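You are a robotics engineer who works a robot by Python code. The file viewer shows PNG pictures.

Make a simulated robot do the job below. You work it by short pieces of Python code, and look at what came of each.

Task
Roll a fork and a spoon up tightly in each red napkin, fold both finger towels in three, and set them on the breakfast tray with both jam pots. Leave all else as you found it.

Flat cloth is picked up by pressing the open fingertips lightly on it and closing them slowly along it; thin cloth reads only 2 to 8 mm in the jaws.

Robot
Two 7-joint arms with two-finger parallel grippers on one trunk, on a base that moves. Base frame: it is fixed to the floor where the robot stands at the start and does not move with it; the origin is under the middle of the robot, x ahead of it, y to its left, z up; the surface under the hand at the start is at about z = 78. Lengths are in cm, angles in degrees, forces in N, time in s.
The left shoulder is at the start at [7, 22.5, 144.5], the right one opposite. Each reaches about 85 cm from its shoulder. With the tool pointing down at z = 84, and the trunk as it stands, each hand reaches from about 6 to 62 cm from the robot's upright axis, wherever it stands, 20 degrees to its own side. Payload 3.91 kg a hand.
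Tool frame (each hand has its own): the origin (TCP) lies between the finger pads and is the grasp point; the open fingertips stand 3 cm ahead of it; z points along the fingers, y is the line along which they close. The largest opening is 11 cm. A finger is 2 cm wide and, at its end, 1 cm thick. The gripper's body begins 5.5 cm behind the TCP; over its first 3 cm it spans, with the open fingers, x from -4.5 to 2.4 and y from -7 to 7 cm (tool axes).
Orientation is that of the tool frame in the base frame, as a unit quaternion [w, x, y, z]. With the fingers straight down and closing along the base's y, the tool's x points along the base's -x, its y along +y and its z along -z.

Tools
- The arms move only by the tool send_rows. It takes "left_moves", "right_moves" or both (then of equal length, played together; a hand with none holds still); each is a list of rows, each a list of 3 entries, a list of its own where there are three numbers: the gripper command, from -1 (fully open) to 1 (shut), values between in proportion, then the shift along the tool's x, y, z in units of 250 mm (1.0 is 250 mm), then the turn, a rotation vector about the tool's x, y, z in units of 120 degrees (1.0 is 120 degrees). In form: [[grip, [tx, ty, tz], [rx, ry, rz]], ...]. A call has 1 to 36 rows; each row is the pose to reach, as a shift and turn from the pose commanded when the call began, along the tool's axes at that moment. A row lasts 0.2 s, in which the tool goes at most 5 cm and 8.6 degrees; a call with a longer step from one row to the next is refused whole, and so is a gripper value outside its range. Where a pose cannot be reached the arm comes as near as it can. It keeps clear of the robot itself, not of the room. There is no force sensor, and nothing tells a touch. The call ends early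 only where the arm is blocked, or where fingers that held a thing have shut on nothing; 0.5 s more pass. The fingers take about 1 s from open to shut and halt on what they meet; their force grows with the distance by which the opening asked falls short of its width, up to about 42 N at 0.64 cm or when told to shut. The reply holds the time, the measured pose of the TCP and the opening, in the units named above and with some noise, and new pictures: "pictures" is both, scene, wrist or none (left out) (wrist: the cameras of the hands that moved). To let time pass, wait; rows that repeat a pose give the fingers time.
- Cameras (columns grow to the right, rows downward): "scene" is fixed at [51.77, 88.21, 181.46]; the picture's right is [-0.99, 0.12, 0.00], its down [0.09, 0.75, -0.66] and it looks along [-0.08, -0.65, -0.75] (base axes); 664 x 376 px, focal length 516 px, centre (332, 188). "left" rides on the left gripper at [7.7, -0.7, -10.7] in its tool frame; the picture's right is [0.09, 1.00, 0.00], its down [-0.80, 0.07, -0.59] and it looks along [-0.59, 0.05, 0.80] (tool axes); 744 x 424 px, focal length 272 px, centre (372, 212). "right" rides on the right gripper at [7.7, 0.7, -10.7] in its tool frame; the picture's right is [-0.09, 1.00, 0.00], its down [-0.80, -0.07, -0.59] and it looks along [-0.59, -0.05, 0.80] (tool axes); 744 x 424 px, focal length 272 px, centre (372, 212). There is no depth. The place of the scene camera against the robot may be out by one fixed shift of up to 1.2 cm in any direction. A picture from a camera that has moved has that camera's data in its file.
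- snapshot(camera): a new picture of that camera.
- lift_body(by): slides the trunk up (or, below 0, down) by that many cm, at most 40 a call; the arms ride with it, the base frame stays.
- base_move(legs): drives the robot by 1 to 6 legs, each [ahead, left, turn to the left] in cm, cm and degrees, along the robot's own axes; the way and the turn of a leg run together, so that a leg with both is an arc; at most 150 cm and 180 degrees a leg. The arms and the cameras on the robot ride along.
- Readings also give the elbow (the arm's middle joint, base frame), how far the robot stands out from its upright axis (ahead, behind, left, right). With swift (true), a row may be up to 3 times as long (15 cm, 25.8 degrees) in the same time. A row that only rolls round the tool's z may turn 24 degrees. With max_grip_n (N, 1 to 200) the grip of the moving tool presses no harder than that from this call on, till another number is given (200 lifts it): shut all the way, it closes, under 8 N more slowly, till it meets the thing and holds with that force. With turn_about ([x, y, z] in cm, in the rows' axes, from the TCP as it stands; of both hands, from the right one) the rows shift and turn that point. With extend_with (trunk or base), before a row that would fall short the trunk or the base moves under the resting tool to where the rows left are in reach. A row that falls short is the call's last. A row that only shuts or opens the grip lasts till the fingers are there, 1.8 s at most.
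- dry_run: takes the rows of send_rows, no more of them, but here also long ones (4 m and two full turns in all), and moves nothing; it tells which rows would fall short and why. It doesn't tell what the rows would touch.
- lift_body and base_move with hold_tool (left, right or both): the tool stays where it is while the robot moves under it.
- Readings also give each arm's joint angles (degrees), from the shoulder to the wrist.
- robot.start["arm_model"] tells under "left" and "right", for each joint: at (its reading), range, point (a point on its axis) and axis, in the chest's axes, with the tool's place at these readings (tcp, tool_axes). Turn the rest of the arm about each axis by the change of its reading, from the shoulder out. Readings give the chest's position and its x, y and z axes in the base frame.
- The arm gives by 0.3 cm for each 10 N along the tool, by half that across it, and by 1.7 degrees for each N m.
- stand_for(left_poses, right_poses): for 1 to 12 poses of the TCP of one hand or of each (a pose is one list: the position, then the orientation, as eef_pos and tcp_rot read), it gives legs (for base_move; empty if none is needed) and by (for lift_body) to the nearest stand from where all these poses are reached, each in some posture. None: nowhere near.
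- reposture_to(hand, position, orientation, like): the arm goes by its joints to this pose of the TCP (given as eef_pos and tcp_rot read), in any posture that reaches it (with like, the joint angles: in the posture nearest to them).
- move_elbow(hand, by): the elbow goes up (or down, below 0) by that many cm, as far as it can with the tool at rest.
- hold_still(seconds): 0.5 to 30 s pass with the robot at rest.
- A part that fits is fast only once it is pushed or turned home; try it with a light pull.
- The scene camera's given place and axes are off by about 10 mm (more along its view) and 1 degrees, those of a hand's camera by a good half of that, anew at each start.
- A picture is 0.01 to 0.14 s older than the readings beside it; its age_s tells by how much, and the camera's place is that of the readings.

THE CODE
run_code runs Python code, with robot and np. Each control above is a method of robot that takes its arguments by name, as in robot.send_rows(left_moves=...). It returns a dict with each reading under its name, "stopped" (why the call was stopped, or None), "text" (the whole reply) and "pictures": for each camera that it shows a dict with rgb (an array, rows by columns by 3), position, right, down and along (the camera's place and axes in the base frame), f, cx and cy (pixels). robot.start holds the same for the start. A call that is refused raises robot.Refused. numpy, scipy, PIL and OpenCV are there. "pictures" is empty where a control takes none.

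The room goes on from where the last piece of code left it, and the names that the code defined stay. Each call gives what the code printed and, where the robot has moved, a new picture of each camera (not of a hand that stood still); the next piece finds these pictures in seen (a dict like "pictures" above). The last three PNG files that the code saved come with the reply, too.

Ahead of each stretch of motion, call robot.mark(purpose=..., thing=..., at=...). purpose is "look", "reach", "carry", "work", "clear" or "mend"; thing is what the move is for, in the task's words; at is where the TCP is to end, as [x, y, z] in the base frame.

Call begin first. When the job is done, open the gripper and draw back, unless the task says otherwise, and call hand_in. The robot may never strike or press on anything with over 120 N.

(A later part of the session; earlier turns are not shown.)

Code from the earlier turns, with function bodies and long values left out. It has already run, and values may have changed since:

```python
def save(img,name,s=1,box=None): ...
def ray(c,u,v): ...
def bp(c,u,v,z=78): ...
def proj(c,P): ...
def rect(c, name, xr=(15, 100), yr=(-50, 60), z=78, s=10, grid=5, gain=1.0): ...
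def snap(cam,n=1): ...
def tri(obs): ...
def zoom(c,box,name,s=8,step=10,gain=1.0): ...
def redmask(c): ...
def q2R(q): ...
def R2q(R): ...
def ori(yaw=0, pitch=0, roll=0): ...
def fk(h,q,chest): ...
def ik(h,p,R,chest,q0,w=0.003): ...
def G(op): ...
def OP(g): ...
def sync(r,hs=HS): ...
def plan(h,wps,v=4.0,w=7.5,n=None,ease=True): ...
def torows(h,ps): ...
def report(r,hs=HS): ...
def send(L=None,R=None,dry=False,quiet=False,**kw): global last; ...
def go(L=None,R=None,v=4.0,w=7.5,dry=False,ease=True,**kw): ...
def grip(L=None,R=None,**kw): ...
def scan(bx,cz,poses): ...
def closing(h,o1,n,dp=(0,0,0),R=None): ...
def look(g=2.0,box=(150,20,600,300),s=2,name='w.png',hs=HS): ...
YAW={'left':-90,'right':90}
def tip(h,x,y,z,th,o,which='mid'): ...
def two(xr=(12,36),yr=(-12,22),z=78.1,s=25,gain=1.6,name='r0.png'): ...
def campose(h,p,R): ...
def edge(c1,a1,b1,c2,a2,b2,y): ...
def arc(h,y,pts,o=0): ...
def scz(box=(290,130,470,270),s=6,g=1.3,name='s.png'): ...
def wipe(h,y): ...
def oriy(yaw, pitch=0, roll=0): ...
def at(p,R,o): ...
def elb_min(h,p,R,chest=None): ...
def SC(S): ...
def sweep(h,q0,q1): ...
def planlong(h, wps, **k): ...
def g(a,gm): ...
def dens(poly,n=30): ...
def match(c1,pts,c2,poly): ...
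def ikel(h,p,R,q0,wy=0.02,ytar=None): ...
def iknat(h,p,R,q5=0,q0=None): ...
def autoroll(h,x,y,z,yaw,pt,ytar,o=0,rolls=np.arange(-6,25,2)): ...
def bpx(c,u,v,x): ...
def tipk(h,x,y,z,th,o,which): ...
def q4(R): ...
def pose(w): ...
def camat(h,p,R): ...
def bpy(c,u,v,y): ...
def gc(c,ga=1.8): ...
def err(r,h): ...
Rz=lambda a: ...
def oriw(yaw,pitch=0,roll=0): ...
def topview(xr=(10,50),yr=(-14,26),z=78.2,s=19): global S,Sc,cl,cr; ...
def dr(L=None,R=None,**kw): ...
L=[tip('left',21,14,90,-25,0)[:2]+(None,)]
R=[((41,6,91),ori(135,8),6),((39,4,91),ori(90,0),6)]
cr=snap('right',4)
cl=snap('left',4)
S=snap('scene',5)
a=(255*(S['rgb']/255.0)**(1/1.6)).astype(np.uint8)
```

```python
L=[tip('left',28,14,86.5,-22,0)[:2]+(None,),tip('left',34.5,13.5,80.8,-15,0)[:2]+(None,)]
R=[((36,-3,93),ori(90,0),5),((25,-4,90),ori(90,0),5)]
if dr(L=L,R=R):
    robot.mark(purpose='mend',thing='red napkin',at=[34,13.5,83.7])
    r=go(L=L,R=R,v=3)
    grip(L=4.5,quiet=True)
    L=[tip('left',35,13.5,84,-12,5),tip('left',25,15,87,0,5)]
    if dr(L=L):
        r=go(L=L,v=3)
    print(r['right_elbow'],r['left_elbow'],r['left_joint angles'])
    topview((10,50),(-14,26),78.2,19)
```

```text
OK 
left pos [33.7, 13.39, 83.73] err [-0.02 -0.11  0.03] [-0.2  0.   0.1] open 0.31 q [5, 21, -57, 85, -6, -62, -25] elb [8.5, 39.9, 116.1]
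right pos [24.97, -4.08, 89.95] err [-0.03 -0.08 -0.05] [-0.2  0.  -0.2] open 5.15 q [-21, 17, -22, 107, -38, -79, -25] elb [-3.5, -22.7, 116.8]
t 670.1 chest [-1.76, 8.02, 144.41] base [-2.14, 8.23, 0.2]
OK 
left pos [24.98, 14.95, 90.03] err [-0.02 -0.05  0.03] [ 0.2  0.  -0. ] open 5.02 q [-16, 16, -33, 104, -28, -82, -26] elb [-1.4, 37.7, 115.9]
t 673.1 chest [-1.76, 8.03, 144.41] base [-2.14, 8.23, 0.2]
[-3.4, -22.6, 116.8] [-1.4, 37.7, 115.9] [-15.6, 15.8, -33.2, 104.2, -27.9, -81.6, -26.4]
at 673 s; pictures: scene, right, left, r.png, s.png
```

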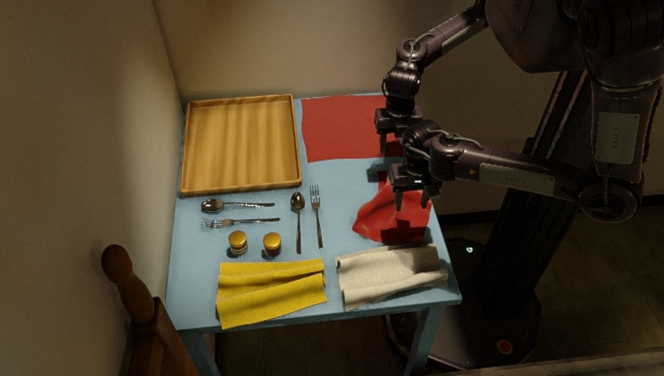

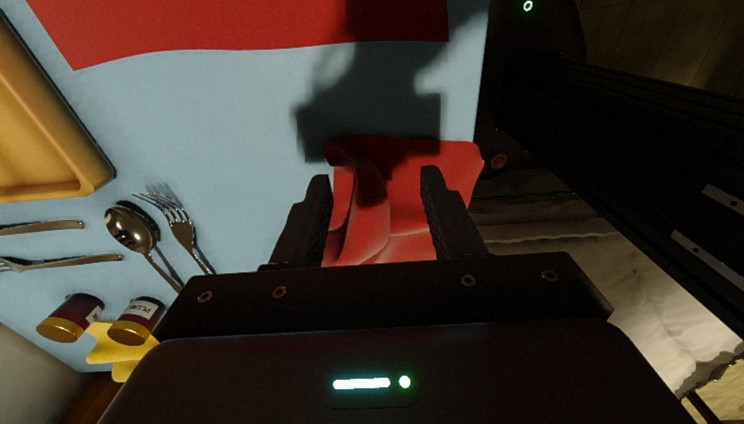

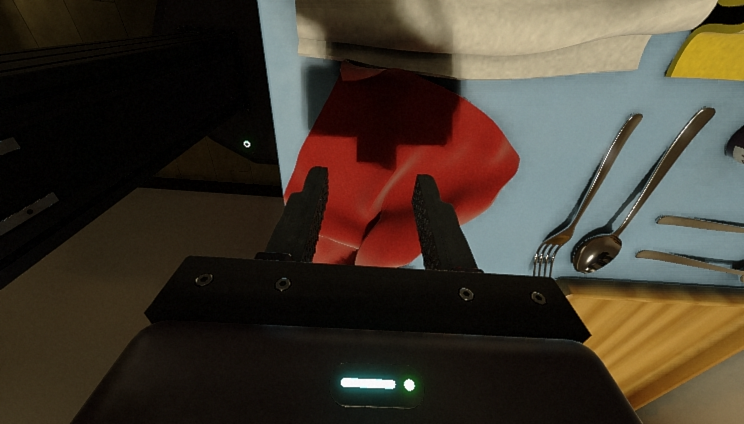

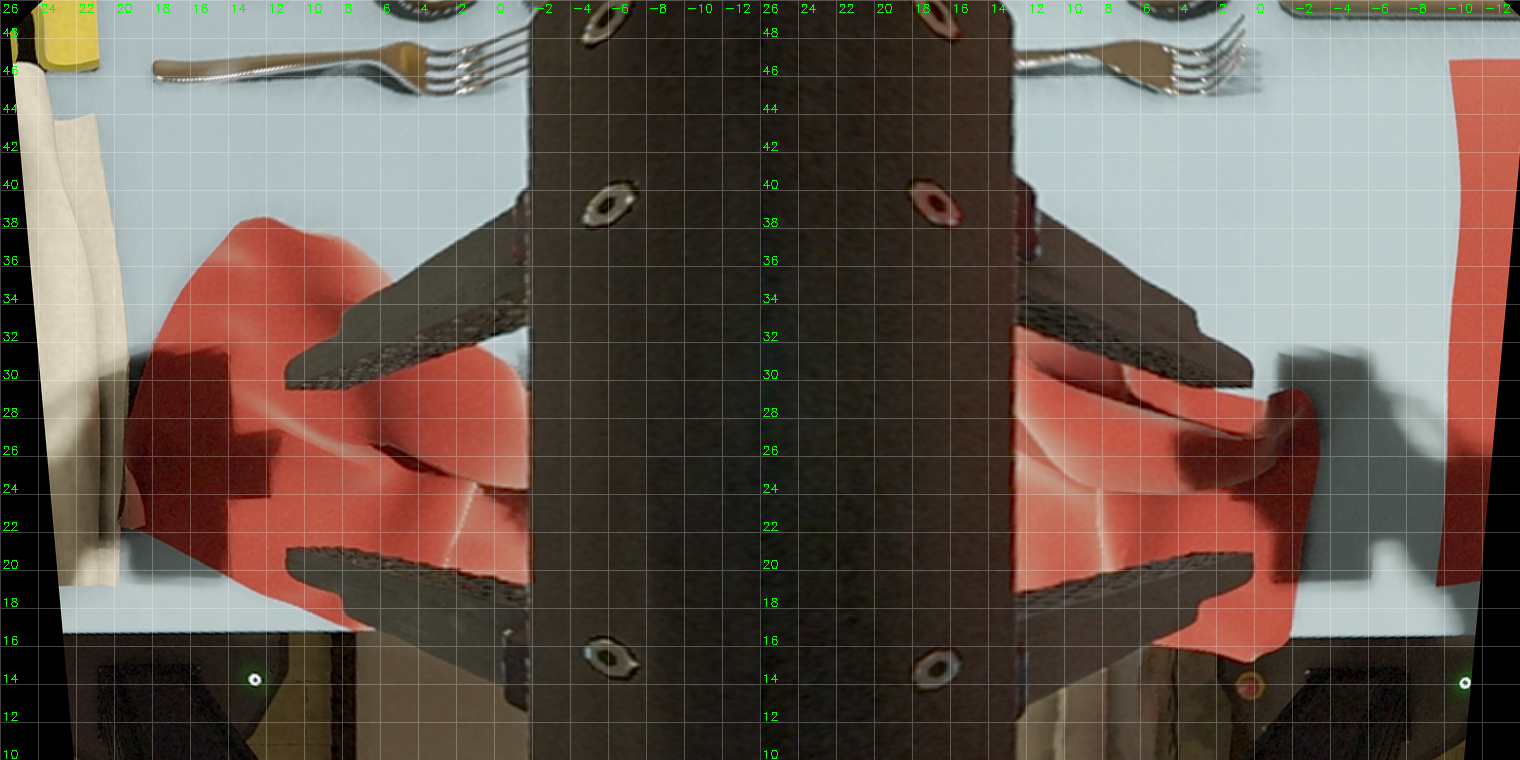

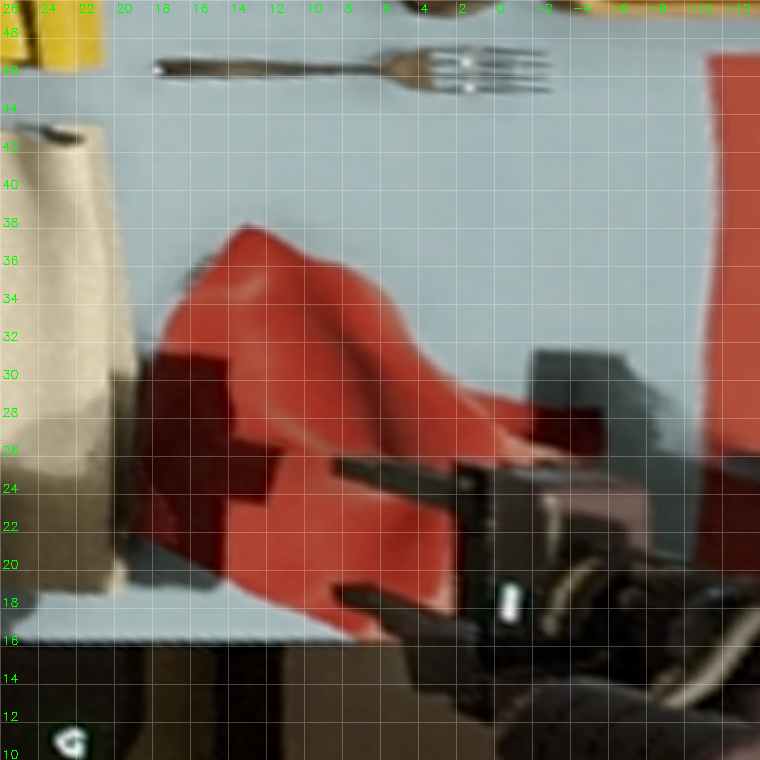

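```python
RL=ori(-113,0); RR=ori(85,0)
L=[at((24.4,16,81),RL,4.6),at((24.4,16,77.88),RL,4.6)+(1.6,)]
R=[at((19.7,0.1,81),RR,4.6),at((19.7,0.1,77.88),RR,4.6)+(1.6,)]
if dr(L=L,R=R):
    robot.mark(purpose='mend',thing='red napkin',at=[24.4,16,80.9])
    r=go(L=L,R=R,v=3.5)
    r=grip(L=0,R=0,max_grip_n=15)
    print(r['right_elbow'])
    look(2.0,(150,20,600,300),2)
    for th in (0,-20,-35):
        print(th,end=' ')
        dr(L=[tip('left',27,15.5,88,th/3,0),tip('left',39,14.5,107,th,0)],R=[tip('right',24,-3,88,th/3,0),tip('right',39,-5.5,107,th,0)])
```

```text
OK 
left pos [24.4, 15.86, 81.12] err [ 0.   -0.14  0.24] [ 0.1  0.1 -0.1] open 4.36 q [-4, 22, -47, 86, -28, -65, -38] elb [4.2, 40.3, 116.0]
right pos [19.74, 0.11, 81.12] err [0.04 0.01 0.24] [-0.2  0.1  0.1] open 4.55 q [-11, 25, -50, 92, -16, -65, -16] elb [1.1, -25.5, 116.8]
t 675.1 chest [-1.91, 8.03, 144.43] base [-2.14, 8.22, 0.2]
left pos [24.39, 15.89, 81.13] err [-0.01 -0.11  0.25] [-0.1  0.2 -0. ] open 0.22 q [-4, 22, -47, 86, -28, -64, -38] elb [4.1, 40.3, 116.0]
right pos [19.86, 0.16, 81.14] err [0.16 0.06 0.26] [ 0.3 -0.2  0.2] open 0.2 q [-11, 25, -50, 92, -16, -64, -16] elb [1.1, -25.6, 116.8]
t 679.0 chest [-1.88, 8.05, 144.42] base [-2.14, 8.23, 0.2]
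[1.1, -25.6, 116.8]
0 OK 
-20 OK 
-35 OK
at 679 s; pictures: scene, right, left, w.png
```

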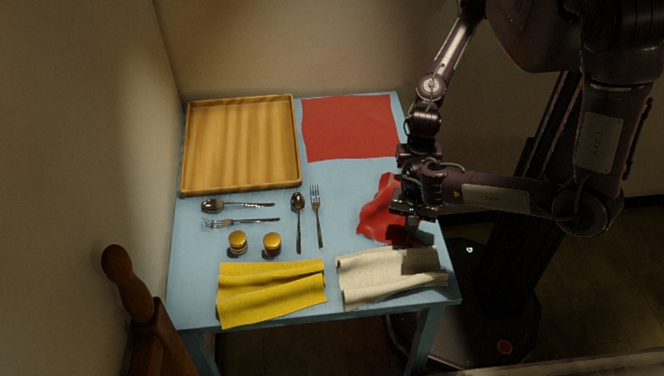

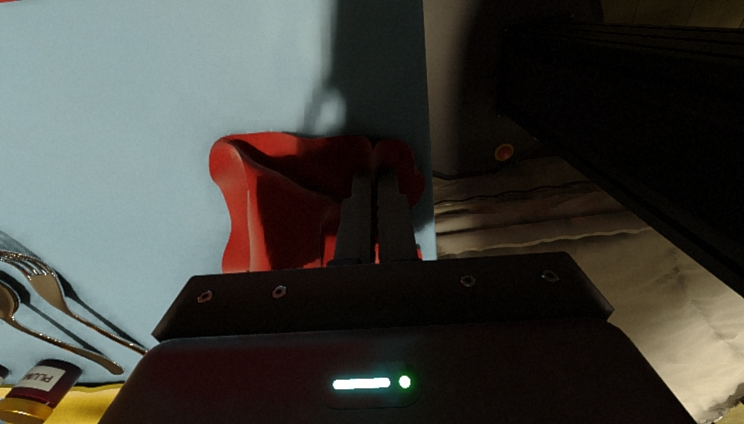

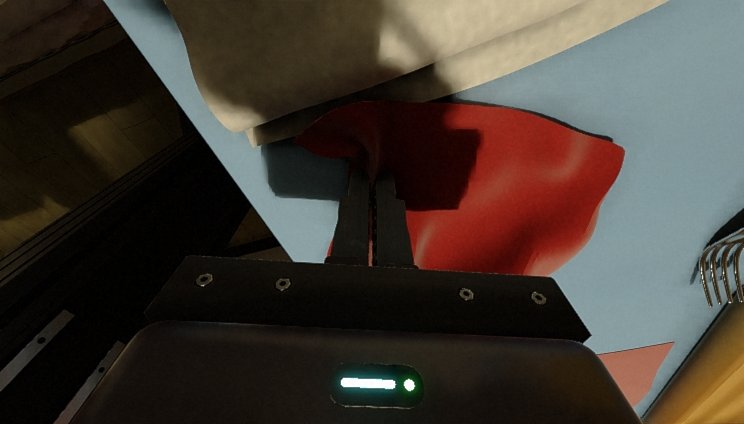

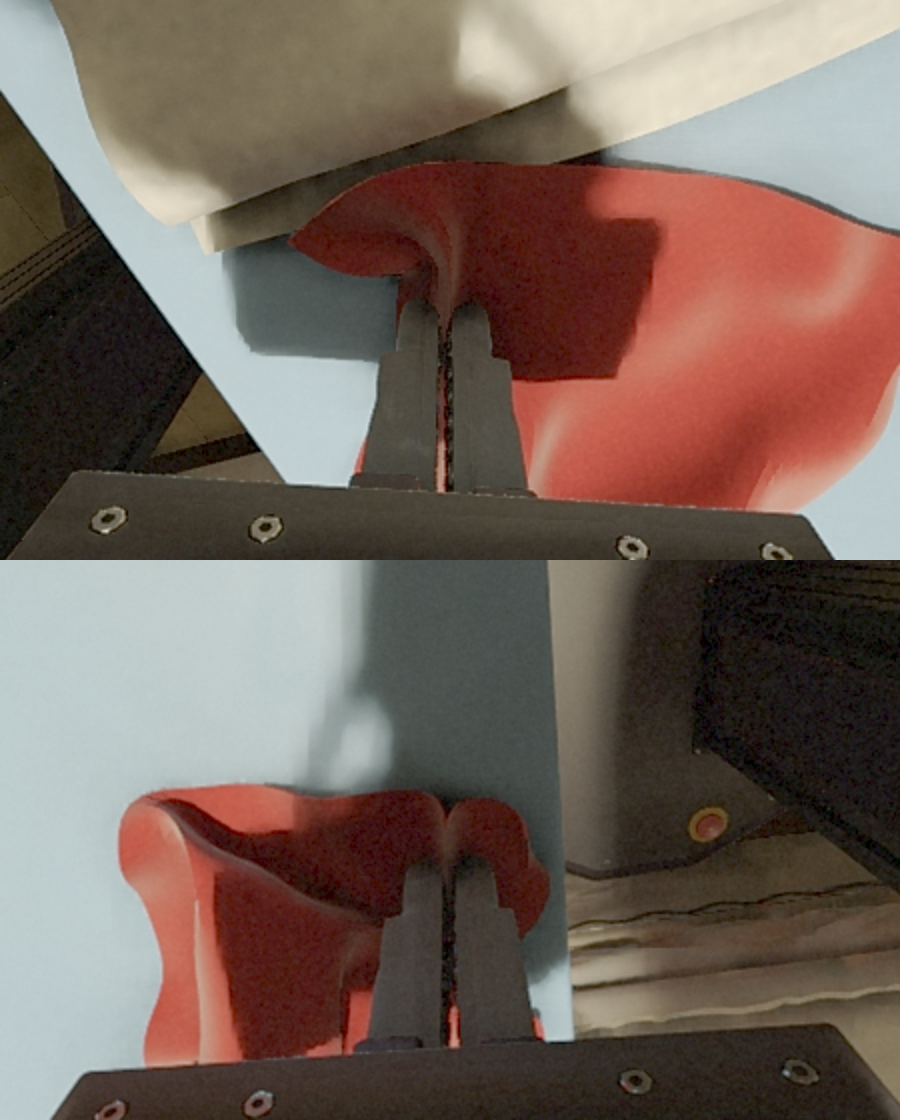

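```python
L=[at((26.5,15.3,86),ori(-100,-4),0),tip('left',32,14.3,97,-12,0),tip('left',39,14,107,-20,0)]
R=[at((23.5,-1.8,86),ori(88,-4),0),tip('right',31,-4,97,-12,0),tip('right',39,-5,107,-20,0)]
if dr(L=L,R=R):
    robot.mark(purpose='mend',thing='red napkin',at=[38,14,109.8])
    r=go(L=L,R=R,v=4)
    print(r['right_elbow'])
    robot.hold_still(seconds=0.5)
    look(2.0,(100,20,650,300),2)
    scz((280,70,480,250),5,1.5)
```

```text
OK 
left pos [37.97, 13.85, 109.84] err [-0.   -0.15  0.02] [-0.1  0.1 -0.1] open 0.22 q [-3, 8, -28, 123, -27, -100, -34] elb [5.0, 33.7, 114.5]
right pos [37.99, -5.01, 109.84] err [ 0.02 -0.01  0.02] [ 0.   0.1 -0.1] open 0.22 q [-12, 0, -8, 128, -41, -97, -42] elb [0.5, -14.0, 114.7]
t 681.5 chest [-1.66, 8.02, 144.41] base [-2.14, 8.23, 0.2]
[0.5, -14.0, 114.7]
at 683 s; pictures: scene, right, left, w.png, s.png
```

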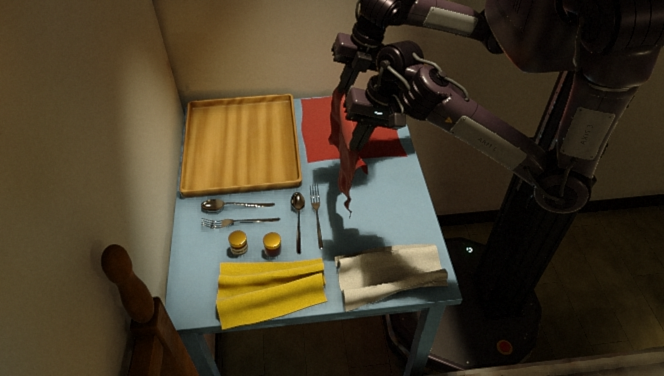

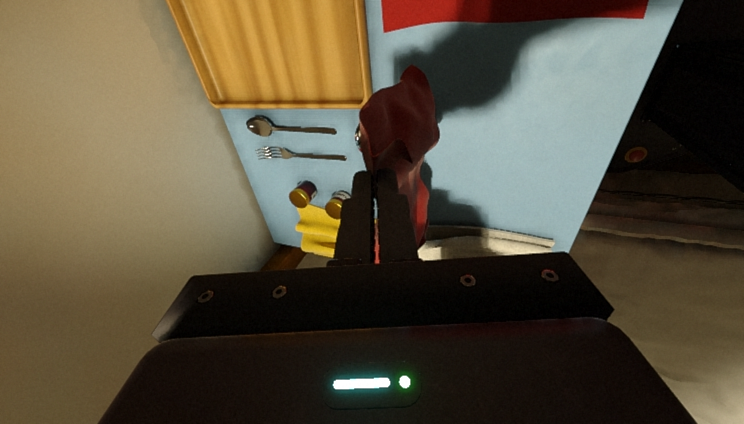

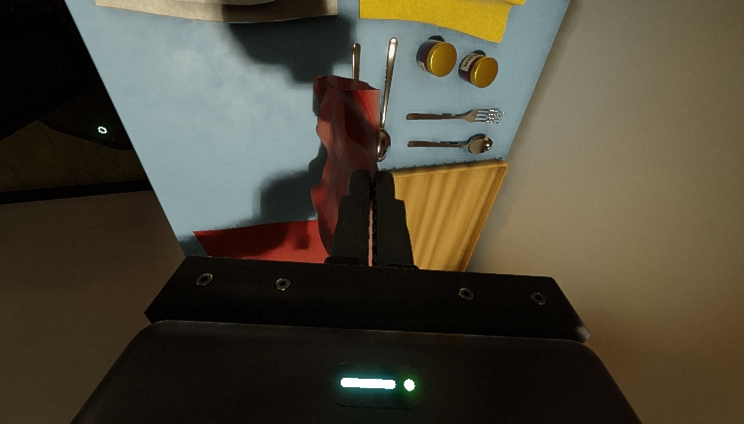

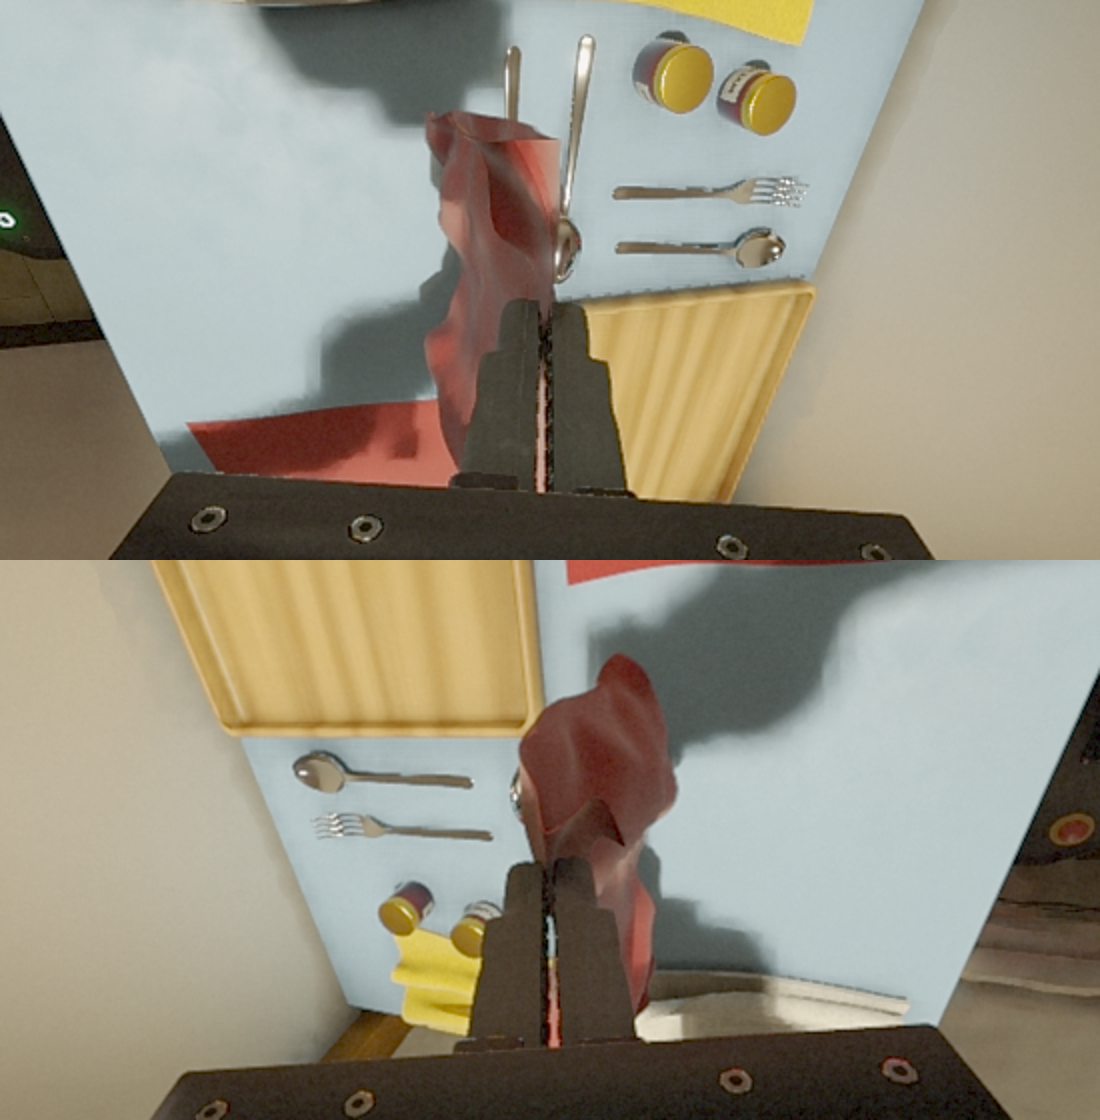

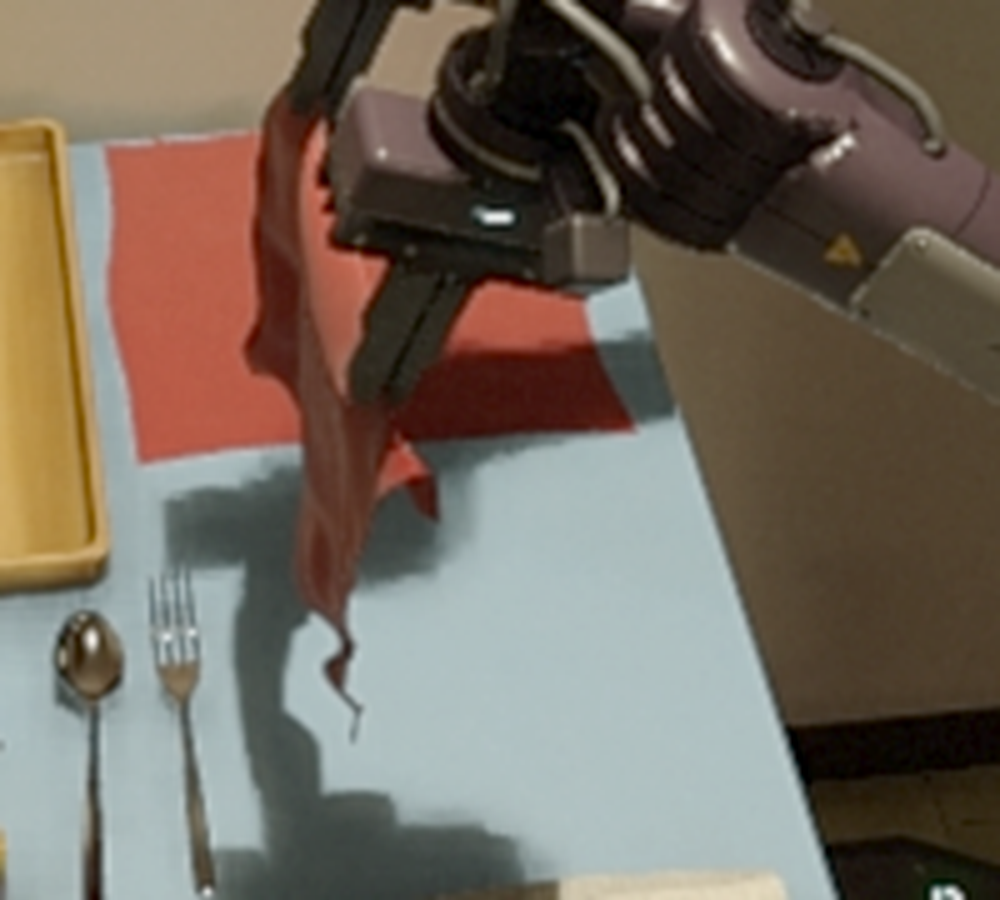

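```python
S=snap('scene',5); Sc=SC(S); cl=snap('left',3); cr=snap('right',3)
for y in (16,18,20): print(y,bpy(Sc,350.6,218,y))
for y in (-7,-9): print(y,bpy(Sc,329.5,141,y),bpy(Sc,367,173,y))
a=(255*(cl['rgb']/255.0)**(1/2.2)).astype(np.uint8); save(a,'a.png',6,(290,60,410,260))
a=(255*(cr['rgb']/255.0)**(1/2.2)).astype(np.uint8); save(a,'b.png',6,(340,55,460,255))
a=(255*(S['rgb']/255.0)**(1/1.6)).astype(np.uint8); save(a,'c.png',8,(310,80,400,230))
for p in [(39,18,83),(39,18,90),(39,18,104),(39,-9,83),(39,-8,104)]:
    print(p,proj(cl,np.array(p)),proj(cr,np.array(p)),proj(Sc,np.array(p)))
```

```text
16 [39.19979756 16.         86.84203275]
18 [39.55381221 18.         89.44464497]
20 [39.90782685 20.         92.04725719]
-7 [41.4903368  -7.         89.90676929] [31.07792887 -7.         76.56661846]
-9 [41.26925931 -9.         87.99363104] [30.63926893 -9.         74.37471831]
(39, 18, 83) [304.38080383  43.43039194] [431.27802823 225.84251618] [352.22159616 234.67449671]
(39, 18, 90) [315.93930153  53.00381846] [423.12382207 254.15905313] [353.13853556 216.25480535]
(39, 18, 104) [362.12741808  91.25952877] [398.80409335 338.61246073] [355.2467642  173.90421955]
(39, -9, 83) [313.88363927 225.95480718] [440.53408152  43.15784962] [337.97315835 153.82296245]
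(39, -8, 104) [347.16928984 334.26848967] [384.89078672 107.95797189] [339.26503447  94.04236962]
at 683 s; pictures: a.png, b.png, c.png
```

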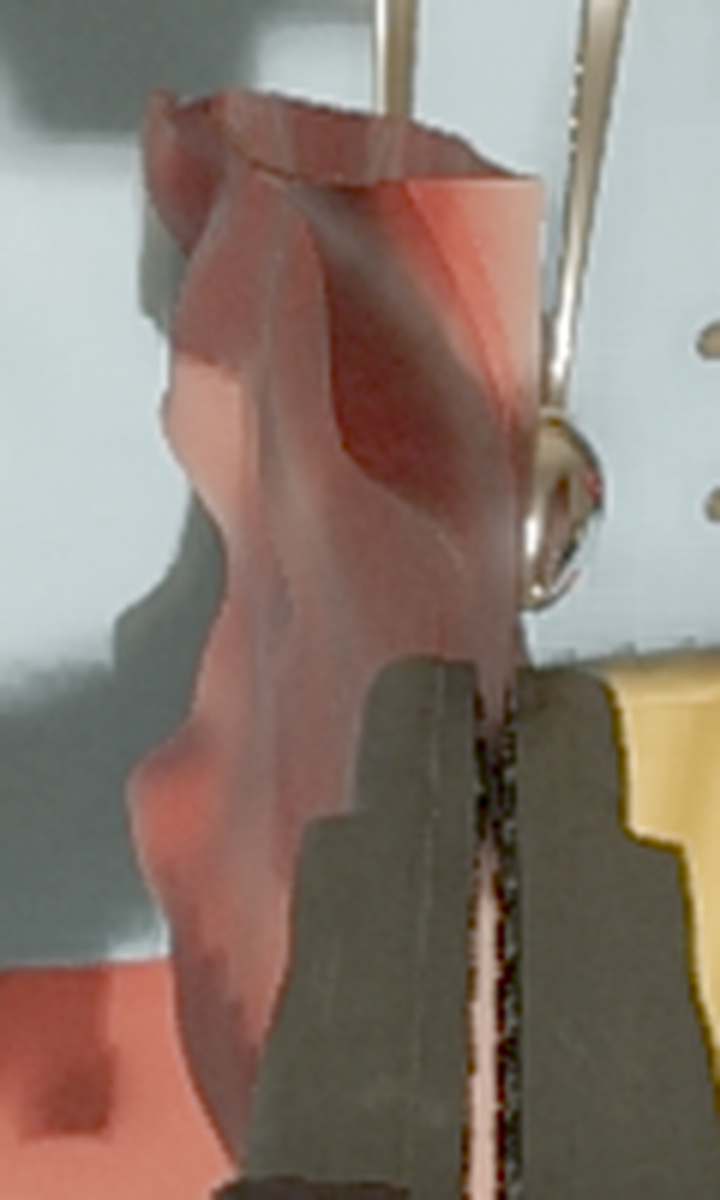

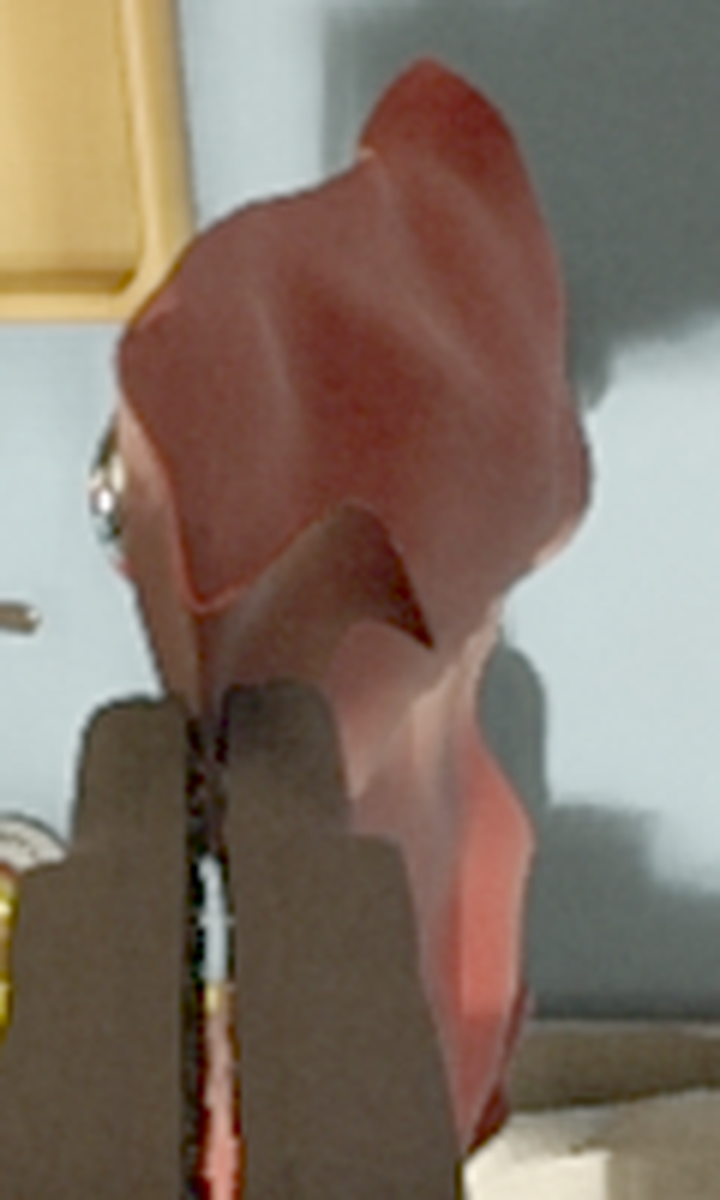

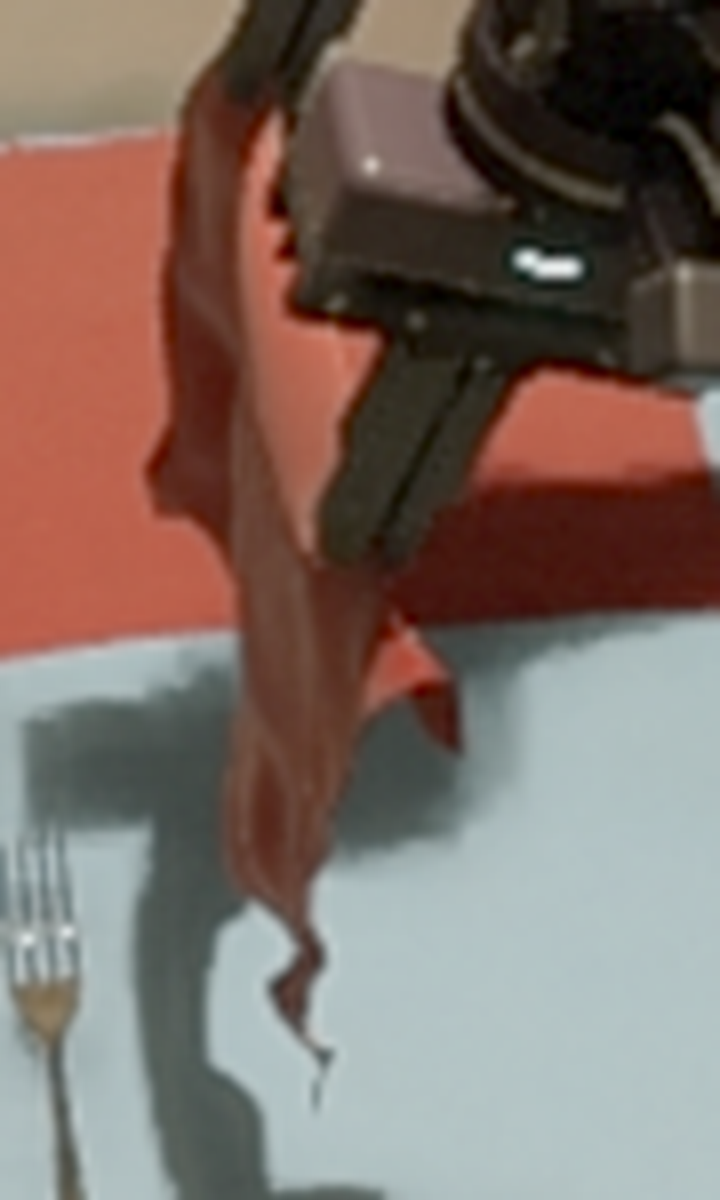

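```python
print(tri([(cl,316.5,75.5),(Sc,349.5,218)]))
print(tri([(cl,316.5,75.5),(Sc,351,212)]))
print(tri([(cr,411,65),(Sc,329,139)]))
print(tri([(cl,380,90),(Sc,367.5,173.7)]))
print(tri([(cl,311.5,192),(cr,438.5,135)]))
print(tri([(cl,317,128),(cr,428,195)]))
for z in (80,82,84,86,88,90,92): print(z,bp(cl,316.5,75.5,z).round(1),bp(cr,411,65,z).round(1),bp(Sc,349.5,218,z).round(1),bp(Sc,329,139,z).round(1))
```

```text
(array([39.51648759, 15.42550436, 86.27777877]), [array([-1.4, -0.9]), array([-0.6, -0.3])])
(array([39.16663397, 15.85902872, 88.90697089]), [array([-0.2, -0.1]), array([-0.1, -0. ])])
(array([41.19209901, -8.0101582 , 89.52024321]), [array([-3.1, -0.8]), array([1.2, 0.3])])
(array([ 37.81535961,  19.66057791, 106.93460084]), [array([-20.1, -21.8]), array([-4.6, -4.3])])
(array([38.26320982,  0.35300209, 86.65318877]), [array([-0.8,  0. ]), array([-0.9,  0. ])])
(array([39.33946844,  9.46473464, 86.45849302]), [array([-1.2, -0. ]), array([-1., -0.])])
80 [40.8 14.1 80. ] [43.1 -6.4 80. ] [38.5 10.7 80. ] [ 40.4 -18.2  80. ]
82 [40.4 14.5 82. ] [42.7 -6.7 82. ] [38.8 12.2 82. ] [ 40.6 -16.1  82. ]
84 [40.1 14.9 84. ] [42.2 -7.1 84. ] [39.1 13.8 84. ] [ 40.9 -14.   84. ]
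86 [39.7 15.3 86. ] [41.7 -7.4 86. ] [39.3 15.3 86. ] [ 41.1 -11.9  86. ]
88 [39.4 15.7 88. ] [41.2 -7.7 88. ] [39.6 16.9 88. ] [41.3 -9.8 88. ]
90 [39.  16.1 90. ] [40.8 -8.  90. ] [39.9 18.4 90. ] [41.5 -7.7 90. ]
92 [38.6 16.4 92. ] [40.3 -8.3 92. ] [40.1 19.9 92. ] [41.8 -5.5 92. ]
at 683 s; pictures: none, as the robot has not moved
```

```python
pts=[(42.5,101,-18),(39.5,97.6,-15),(34.5,95,-10),(28.3,90.3,0),(22.5,84,10),(20,80.8,16),(20.7,78.9,16),(21,78.15,2)]
L=arc('left',13.5,pts); R=arc('right',-6.2,pts)
if dr(L=L,R=R):
    robot.mark(purpose='mend',thing='red napkin',at=[21,13.5,81.2])
    r=go(L=L[:6],R=R[:6],v=3)
    print(r['right_elbow'])
    look(2.0,(100,20,744,300),1.8)
    scz((280,110,480,270),5,1.5)
```

```text
OK 
left pos [20.83, 13.21, 83.76] err [ 0.   -0.29  0.08] [-0.3 -0.3 -0. ] open 0.22 q [-16, 3, -25, 87, -29, -84, -36] elb [-1.7, 31.3, 115.1]
right pos [20.87, -6.09, 83.68] err [ 0.04  0.11 -0.  ] [ 0.5 -0.4 -0.1] open 0.22 q [-22, 5, -9, 92, -40, -83, -40] elb [-4.1, -16.7, 115.9]
t 686.3 chest [-1.8, 8.02, 144.41] base [-2.14, 8.23, 0.2]
[-4.1, -16.7, 115.9]
at 686 s; pictures: scene, right, left, w.png, s.png
```

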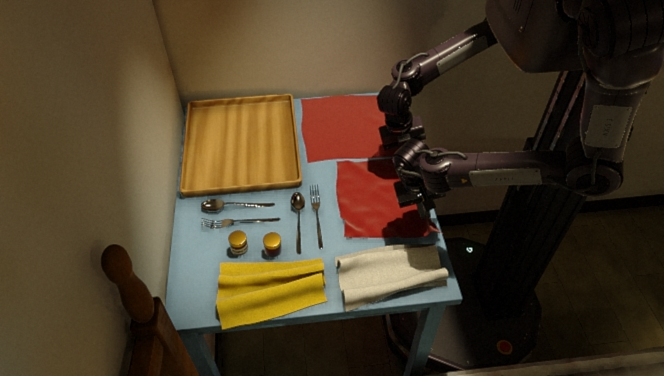

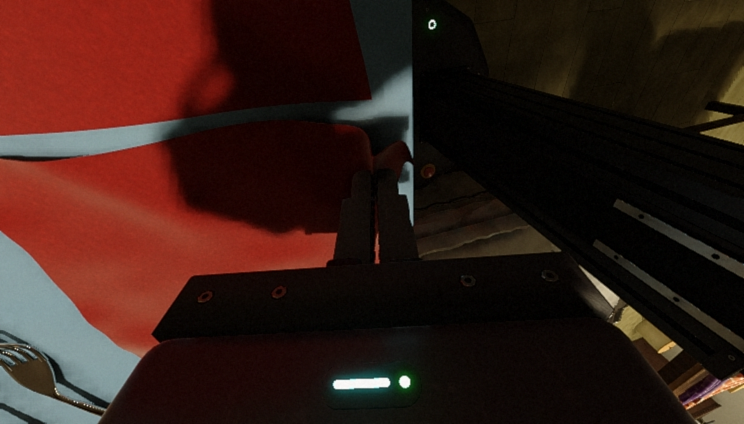

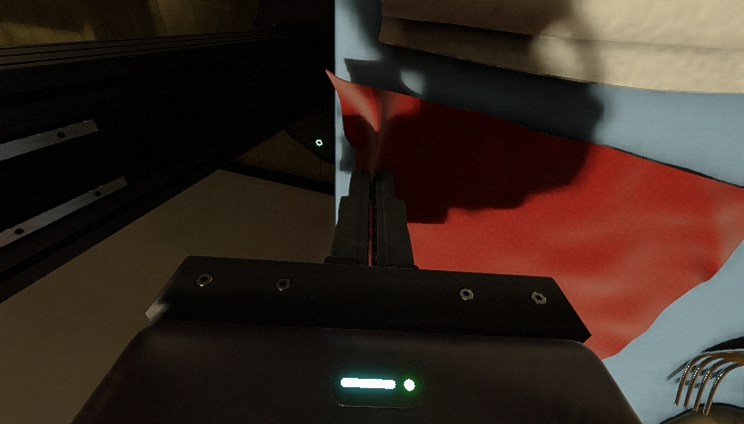

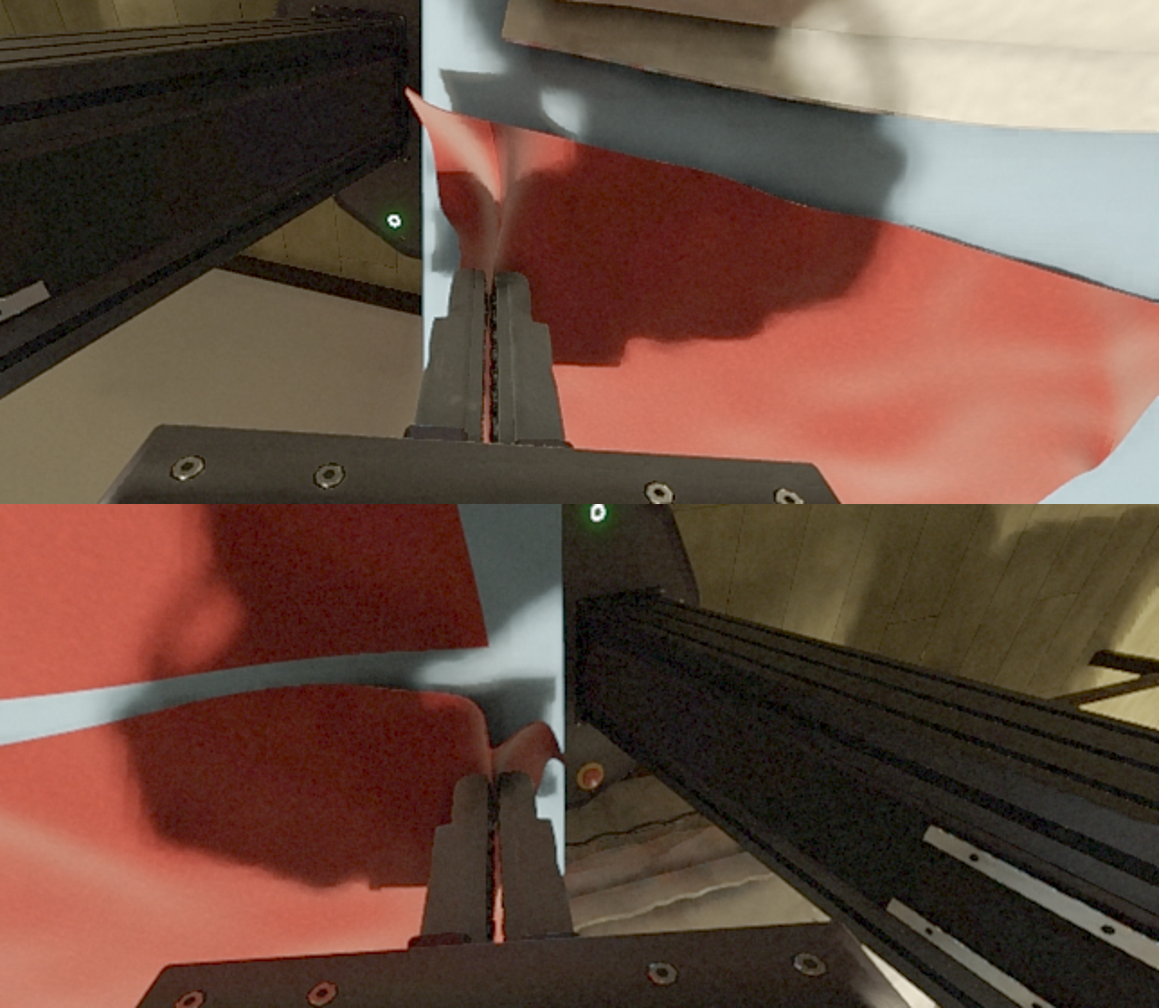

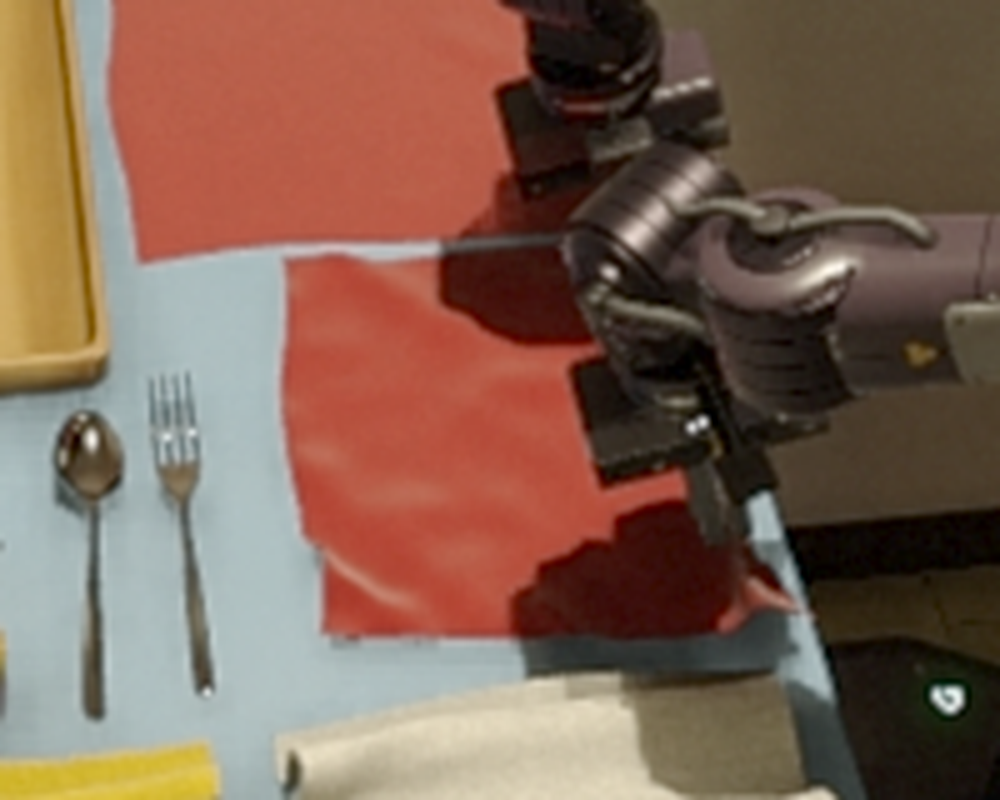

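```python
pts=[(20.5,78.9,16),(20.8,78.1,2)]
L=arc('left',13.3,pts); R=arc('right',-6.0,pts)
robot.mark(purpose='mend',thing='red napkin',at=[18.5,13.3,81])
r=go(L=L,R=R,v=2,quiet=True)
# open while moving back so that the front finger stays put
rows=lambda h,y:[ (np.array([20.8-o/2,y,80.98]),ori(YAW[h],0),G(o)) for o in (0.9,1.8,2.7,3.6,4.4,4.4)]
r=send(rows('left',13.3),rows('right',-6.0))
L=[tip('left',18.4,13.3,81,0,4.4),tip('left',24,13.3,88,0,3)]; R=[tip('right',18.4,-6,81,0,4.4),tip('right',26,-4,88,0,3)]
robot.mark(purpose='clear',thing='red napkin',at=[24,13.3,91])
r=go(L=L,R=R,v=3.5)
topview((10,50),(-14,26),78.2,19)
```

```text
left pos [18.63, 13.22, 81.13] err [ 0.03 -0.08  0.15] [-0.1 -0.1  0.2] open 4.37 q [-12, 21, -52, 91, -6, -66, -30] elb [-0.1, 39.7, 116.1]
right pos [18.74, -6.05, 81.12] err [ 0.14 -0.05  0.14] [ 0.1 -0.2 -0.2] open 4.36 q [-22, 27, -36, 97, -14, -61, -33] elb [-3.7, -27.2, 118.6]
t 689.0 chest [-1.88, 8.0, 144.36] base [-2.14, 8.23, 0.2]
left pos [23.98, 13.17, 91.05] err [-0.02 -0.13  0.05] [ 0.2  0.1 -0. ] open 2.99 q [-16, 16, -38, 106, -15, -84, -34] elb [-1.9, 37.5, 115.89]
right pos [26.02, -4.0, 90.99] err [ 0.02 -0.   -0.01] [ 0.   0.2 -0.1] open 2.97 q [-23, 13, -19, 109, -31, -82, -36] elb [-4.4, -20.6, 116.5]
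t 690.5 chest [-1.76, 8.04, 144.35] base [-2.14, 8.23, 0.2]
at 690 s; pictures: scene, right, left, r.png, s.png
```

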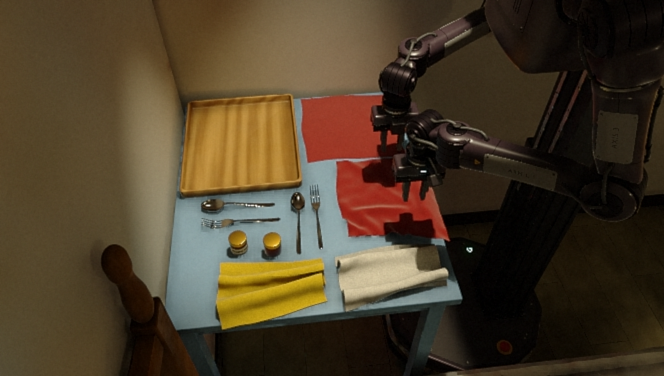

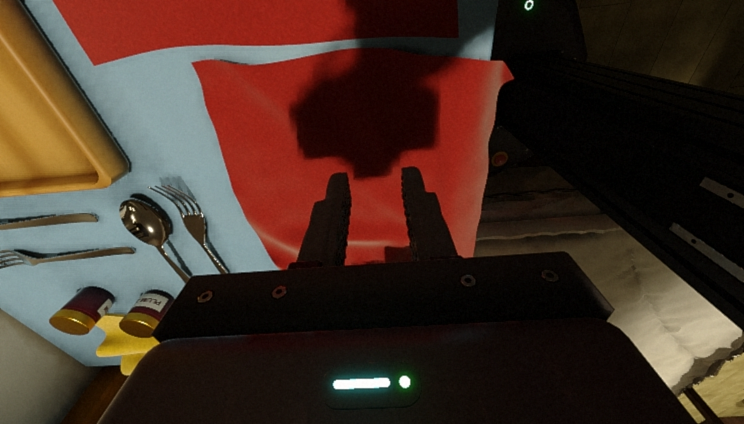

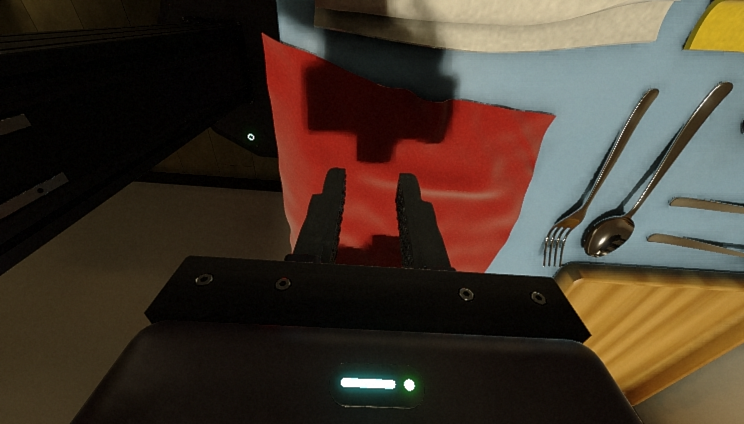

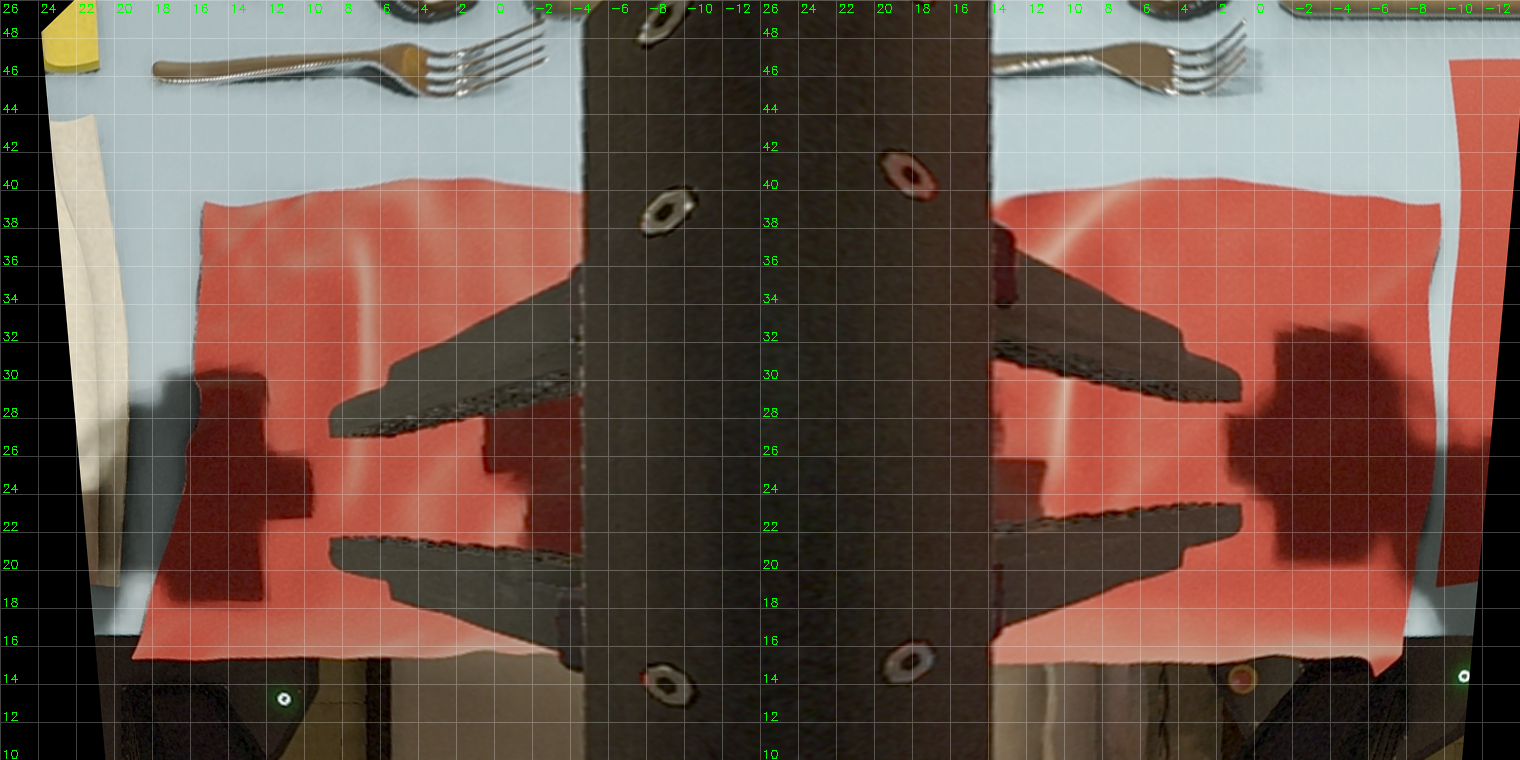

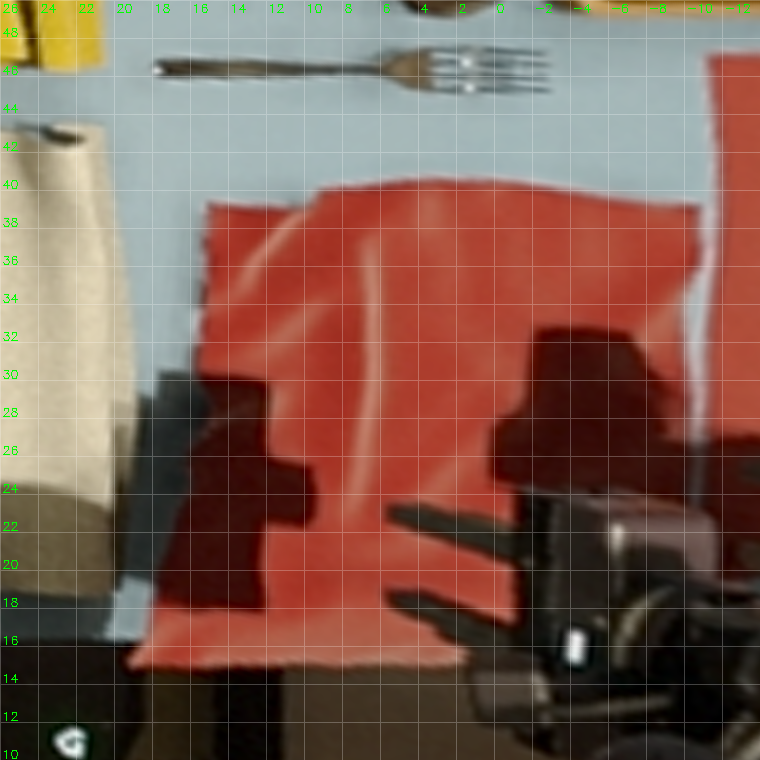

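```python
L=[tip('left',32,13.9,81,0,7),tip('left',32.3,13.9,77.97,0,7)+(1.6,)]
R=[tip('right',32,-7.2,81,0,7),tip('right',32.3,-7.2,77.97,0,7)+(1.6,)]
if dr(L=L,R=R):
    robot.mark(purpose='work',thing='red napkin',at=[32.6,16.2,81])
    r=go(L=L,R=R,v=3.5)
    r=go(L=[tip('left',32.7,16.1,77.97,0,7)],R=[tip('right',32.6,-7.2,77.97,0,7)],v=0.8)
    robot.mark(purpose='reach',thing='fork',at=[46.4,8.5,88])
    L=[tip('left',33,16.1,81,0,7),tip('left',40,13,86,0,4),tip('left',46.3,8.6,85,0,2.4)]
    R=[tip('right',32.6,-7.2,81,0,7),tip('right',33,-9,88,0,4),tip('right',36,-9,89,0,2.4)]
    if dr(L=L,R=R): r=go(L=L,R=R,v=3.5)
    topview((10,56),(-14,26),78.2,17)
```

```text
OK 
left pos [32.31, 13.78, 81.14] err [ 0.01 -0.12  0.17] [-0.2 -0.  -0. ] open 6.7 q [-1, 8, -36, 76, -16, -69, -39] elb [5.8, 33.5, 114.5]
right pos [32.42, -7.29, 81.12] err [ 0.12 -0.09  0.15] [-0.1 -0.1  0. ] open 6.86 q [-7, 14, -22, 81, -27, -66, -40] elb [3.3, -21.2, 115.1]
t 692.7 chest [-1.79, 8.03, 144.36] base [-2.14, 8.23, 0.2]
left pos [32.62, 15.85, 81.14] err [-0.08 -0.25  0.17] [-0.3 -0.  -0.2] open 7.0 q [-2, 9, -32, 77, -18, -68, -40] elb [5.3, 34.3, 114.5]
right pos [32.64, -7.24, 81.12] err [ 0.04 -0.04  0.15] [-0.  -0.2  0. ] open 6.86 q [-7, 14, -22, 81, -27, -66, -40] elb [3.5, -21.1, 115.1]
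t 694.0 chest [-1.82, 7.99, 144.36] base [-2.15, 8.22, 0.2]
OK 
left pos [46.25, 8.48, 88.1] err [-0.05 -0.12  0.1 ] [-0.1  0.2 -0.2] open 4.61 q [20, -6, -28, 57, -20, -77, -42] elb [16.8, 26.5, 117.1]
right pos [36.0, -9.08, 91.95] err [ 0.   -0.08 -0.05] [0.2 0.2 0. ] open 4.46 q [-10, 2, -2, 98, -41, -87, -46] elb [2.0, -15.4, 114.5]
t 696.2 chest [-1.64, 7.98, 144.39] base [-2.15, 8.23, 0.2]
at 697 s; pictures: scene, right, left, r.png, s.png
```

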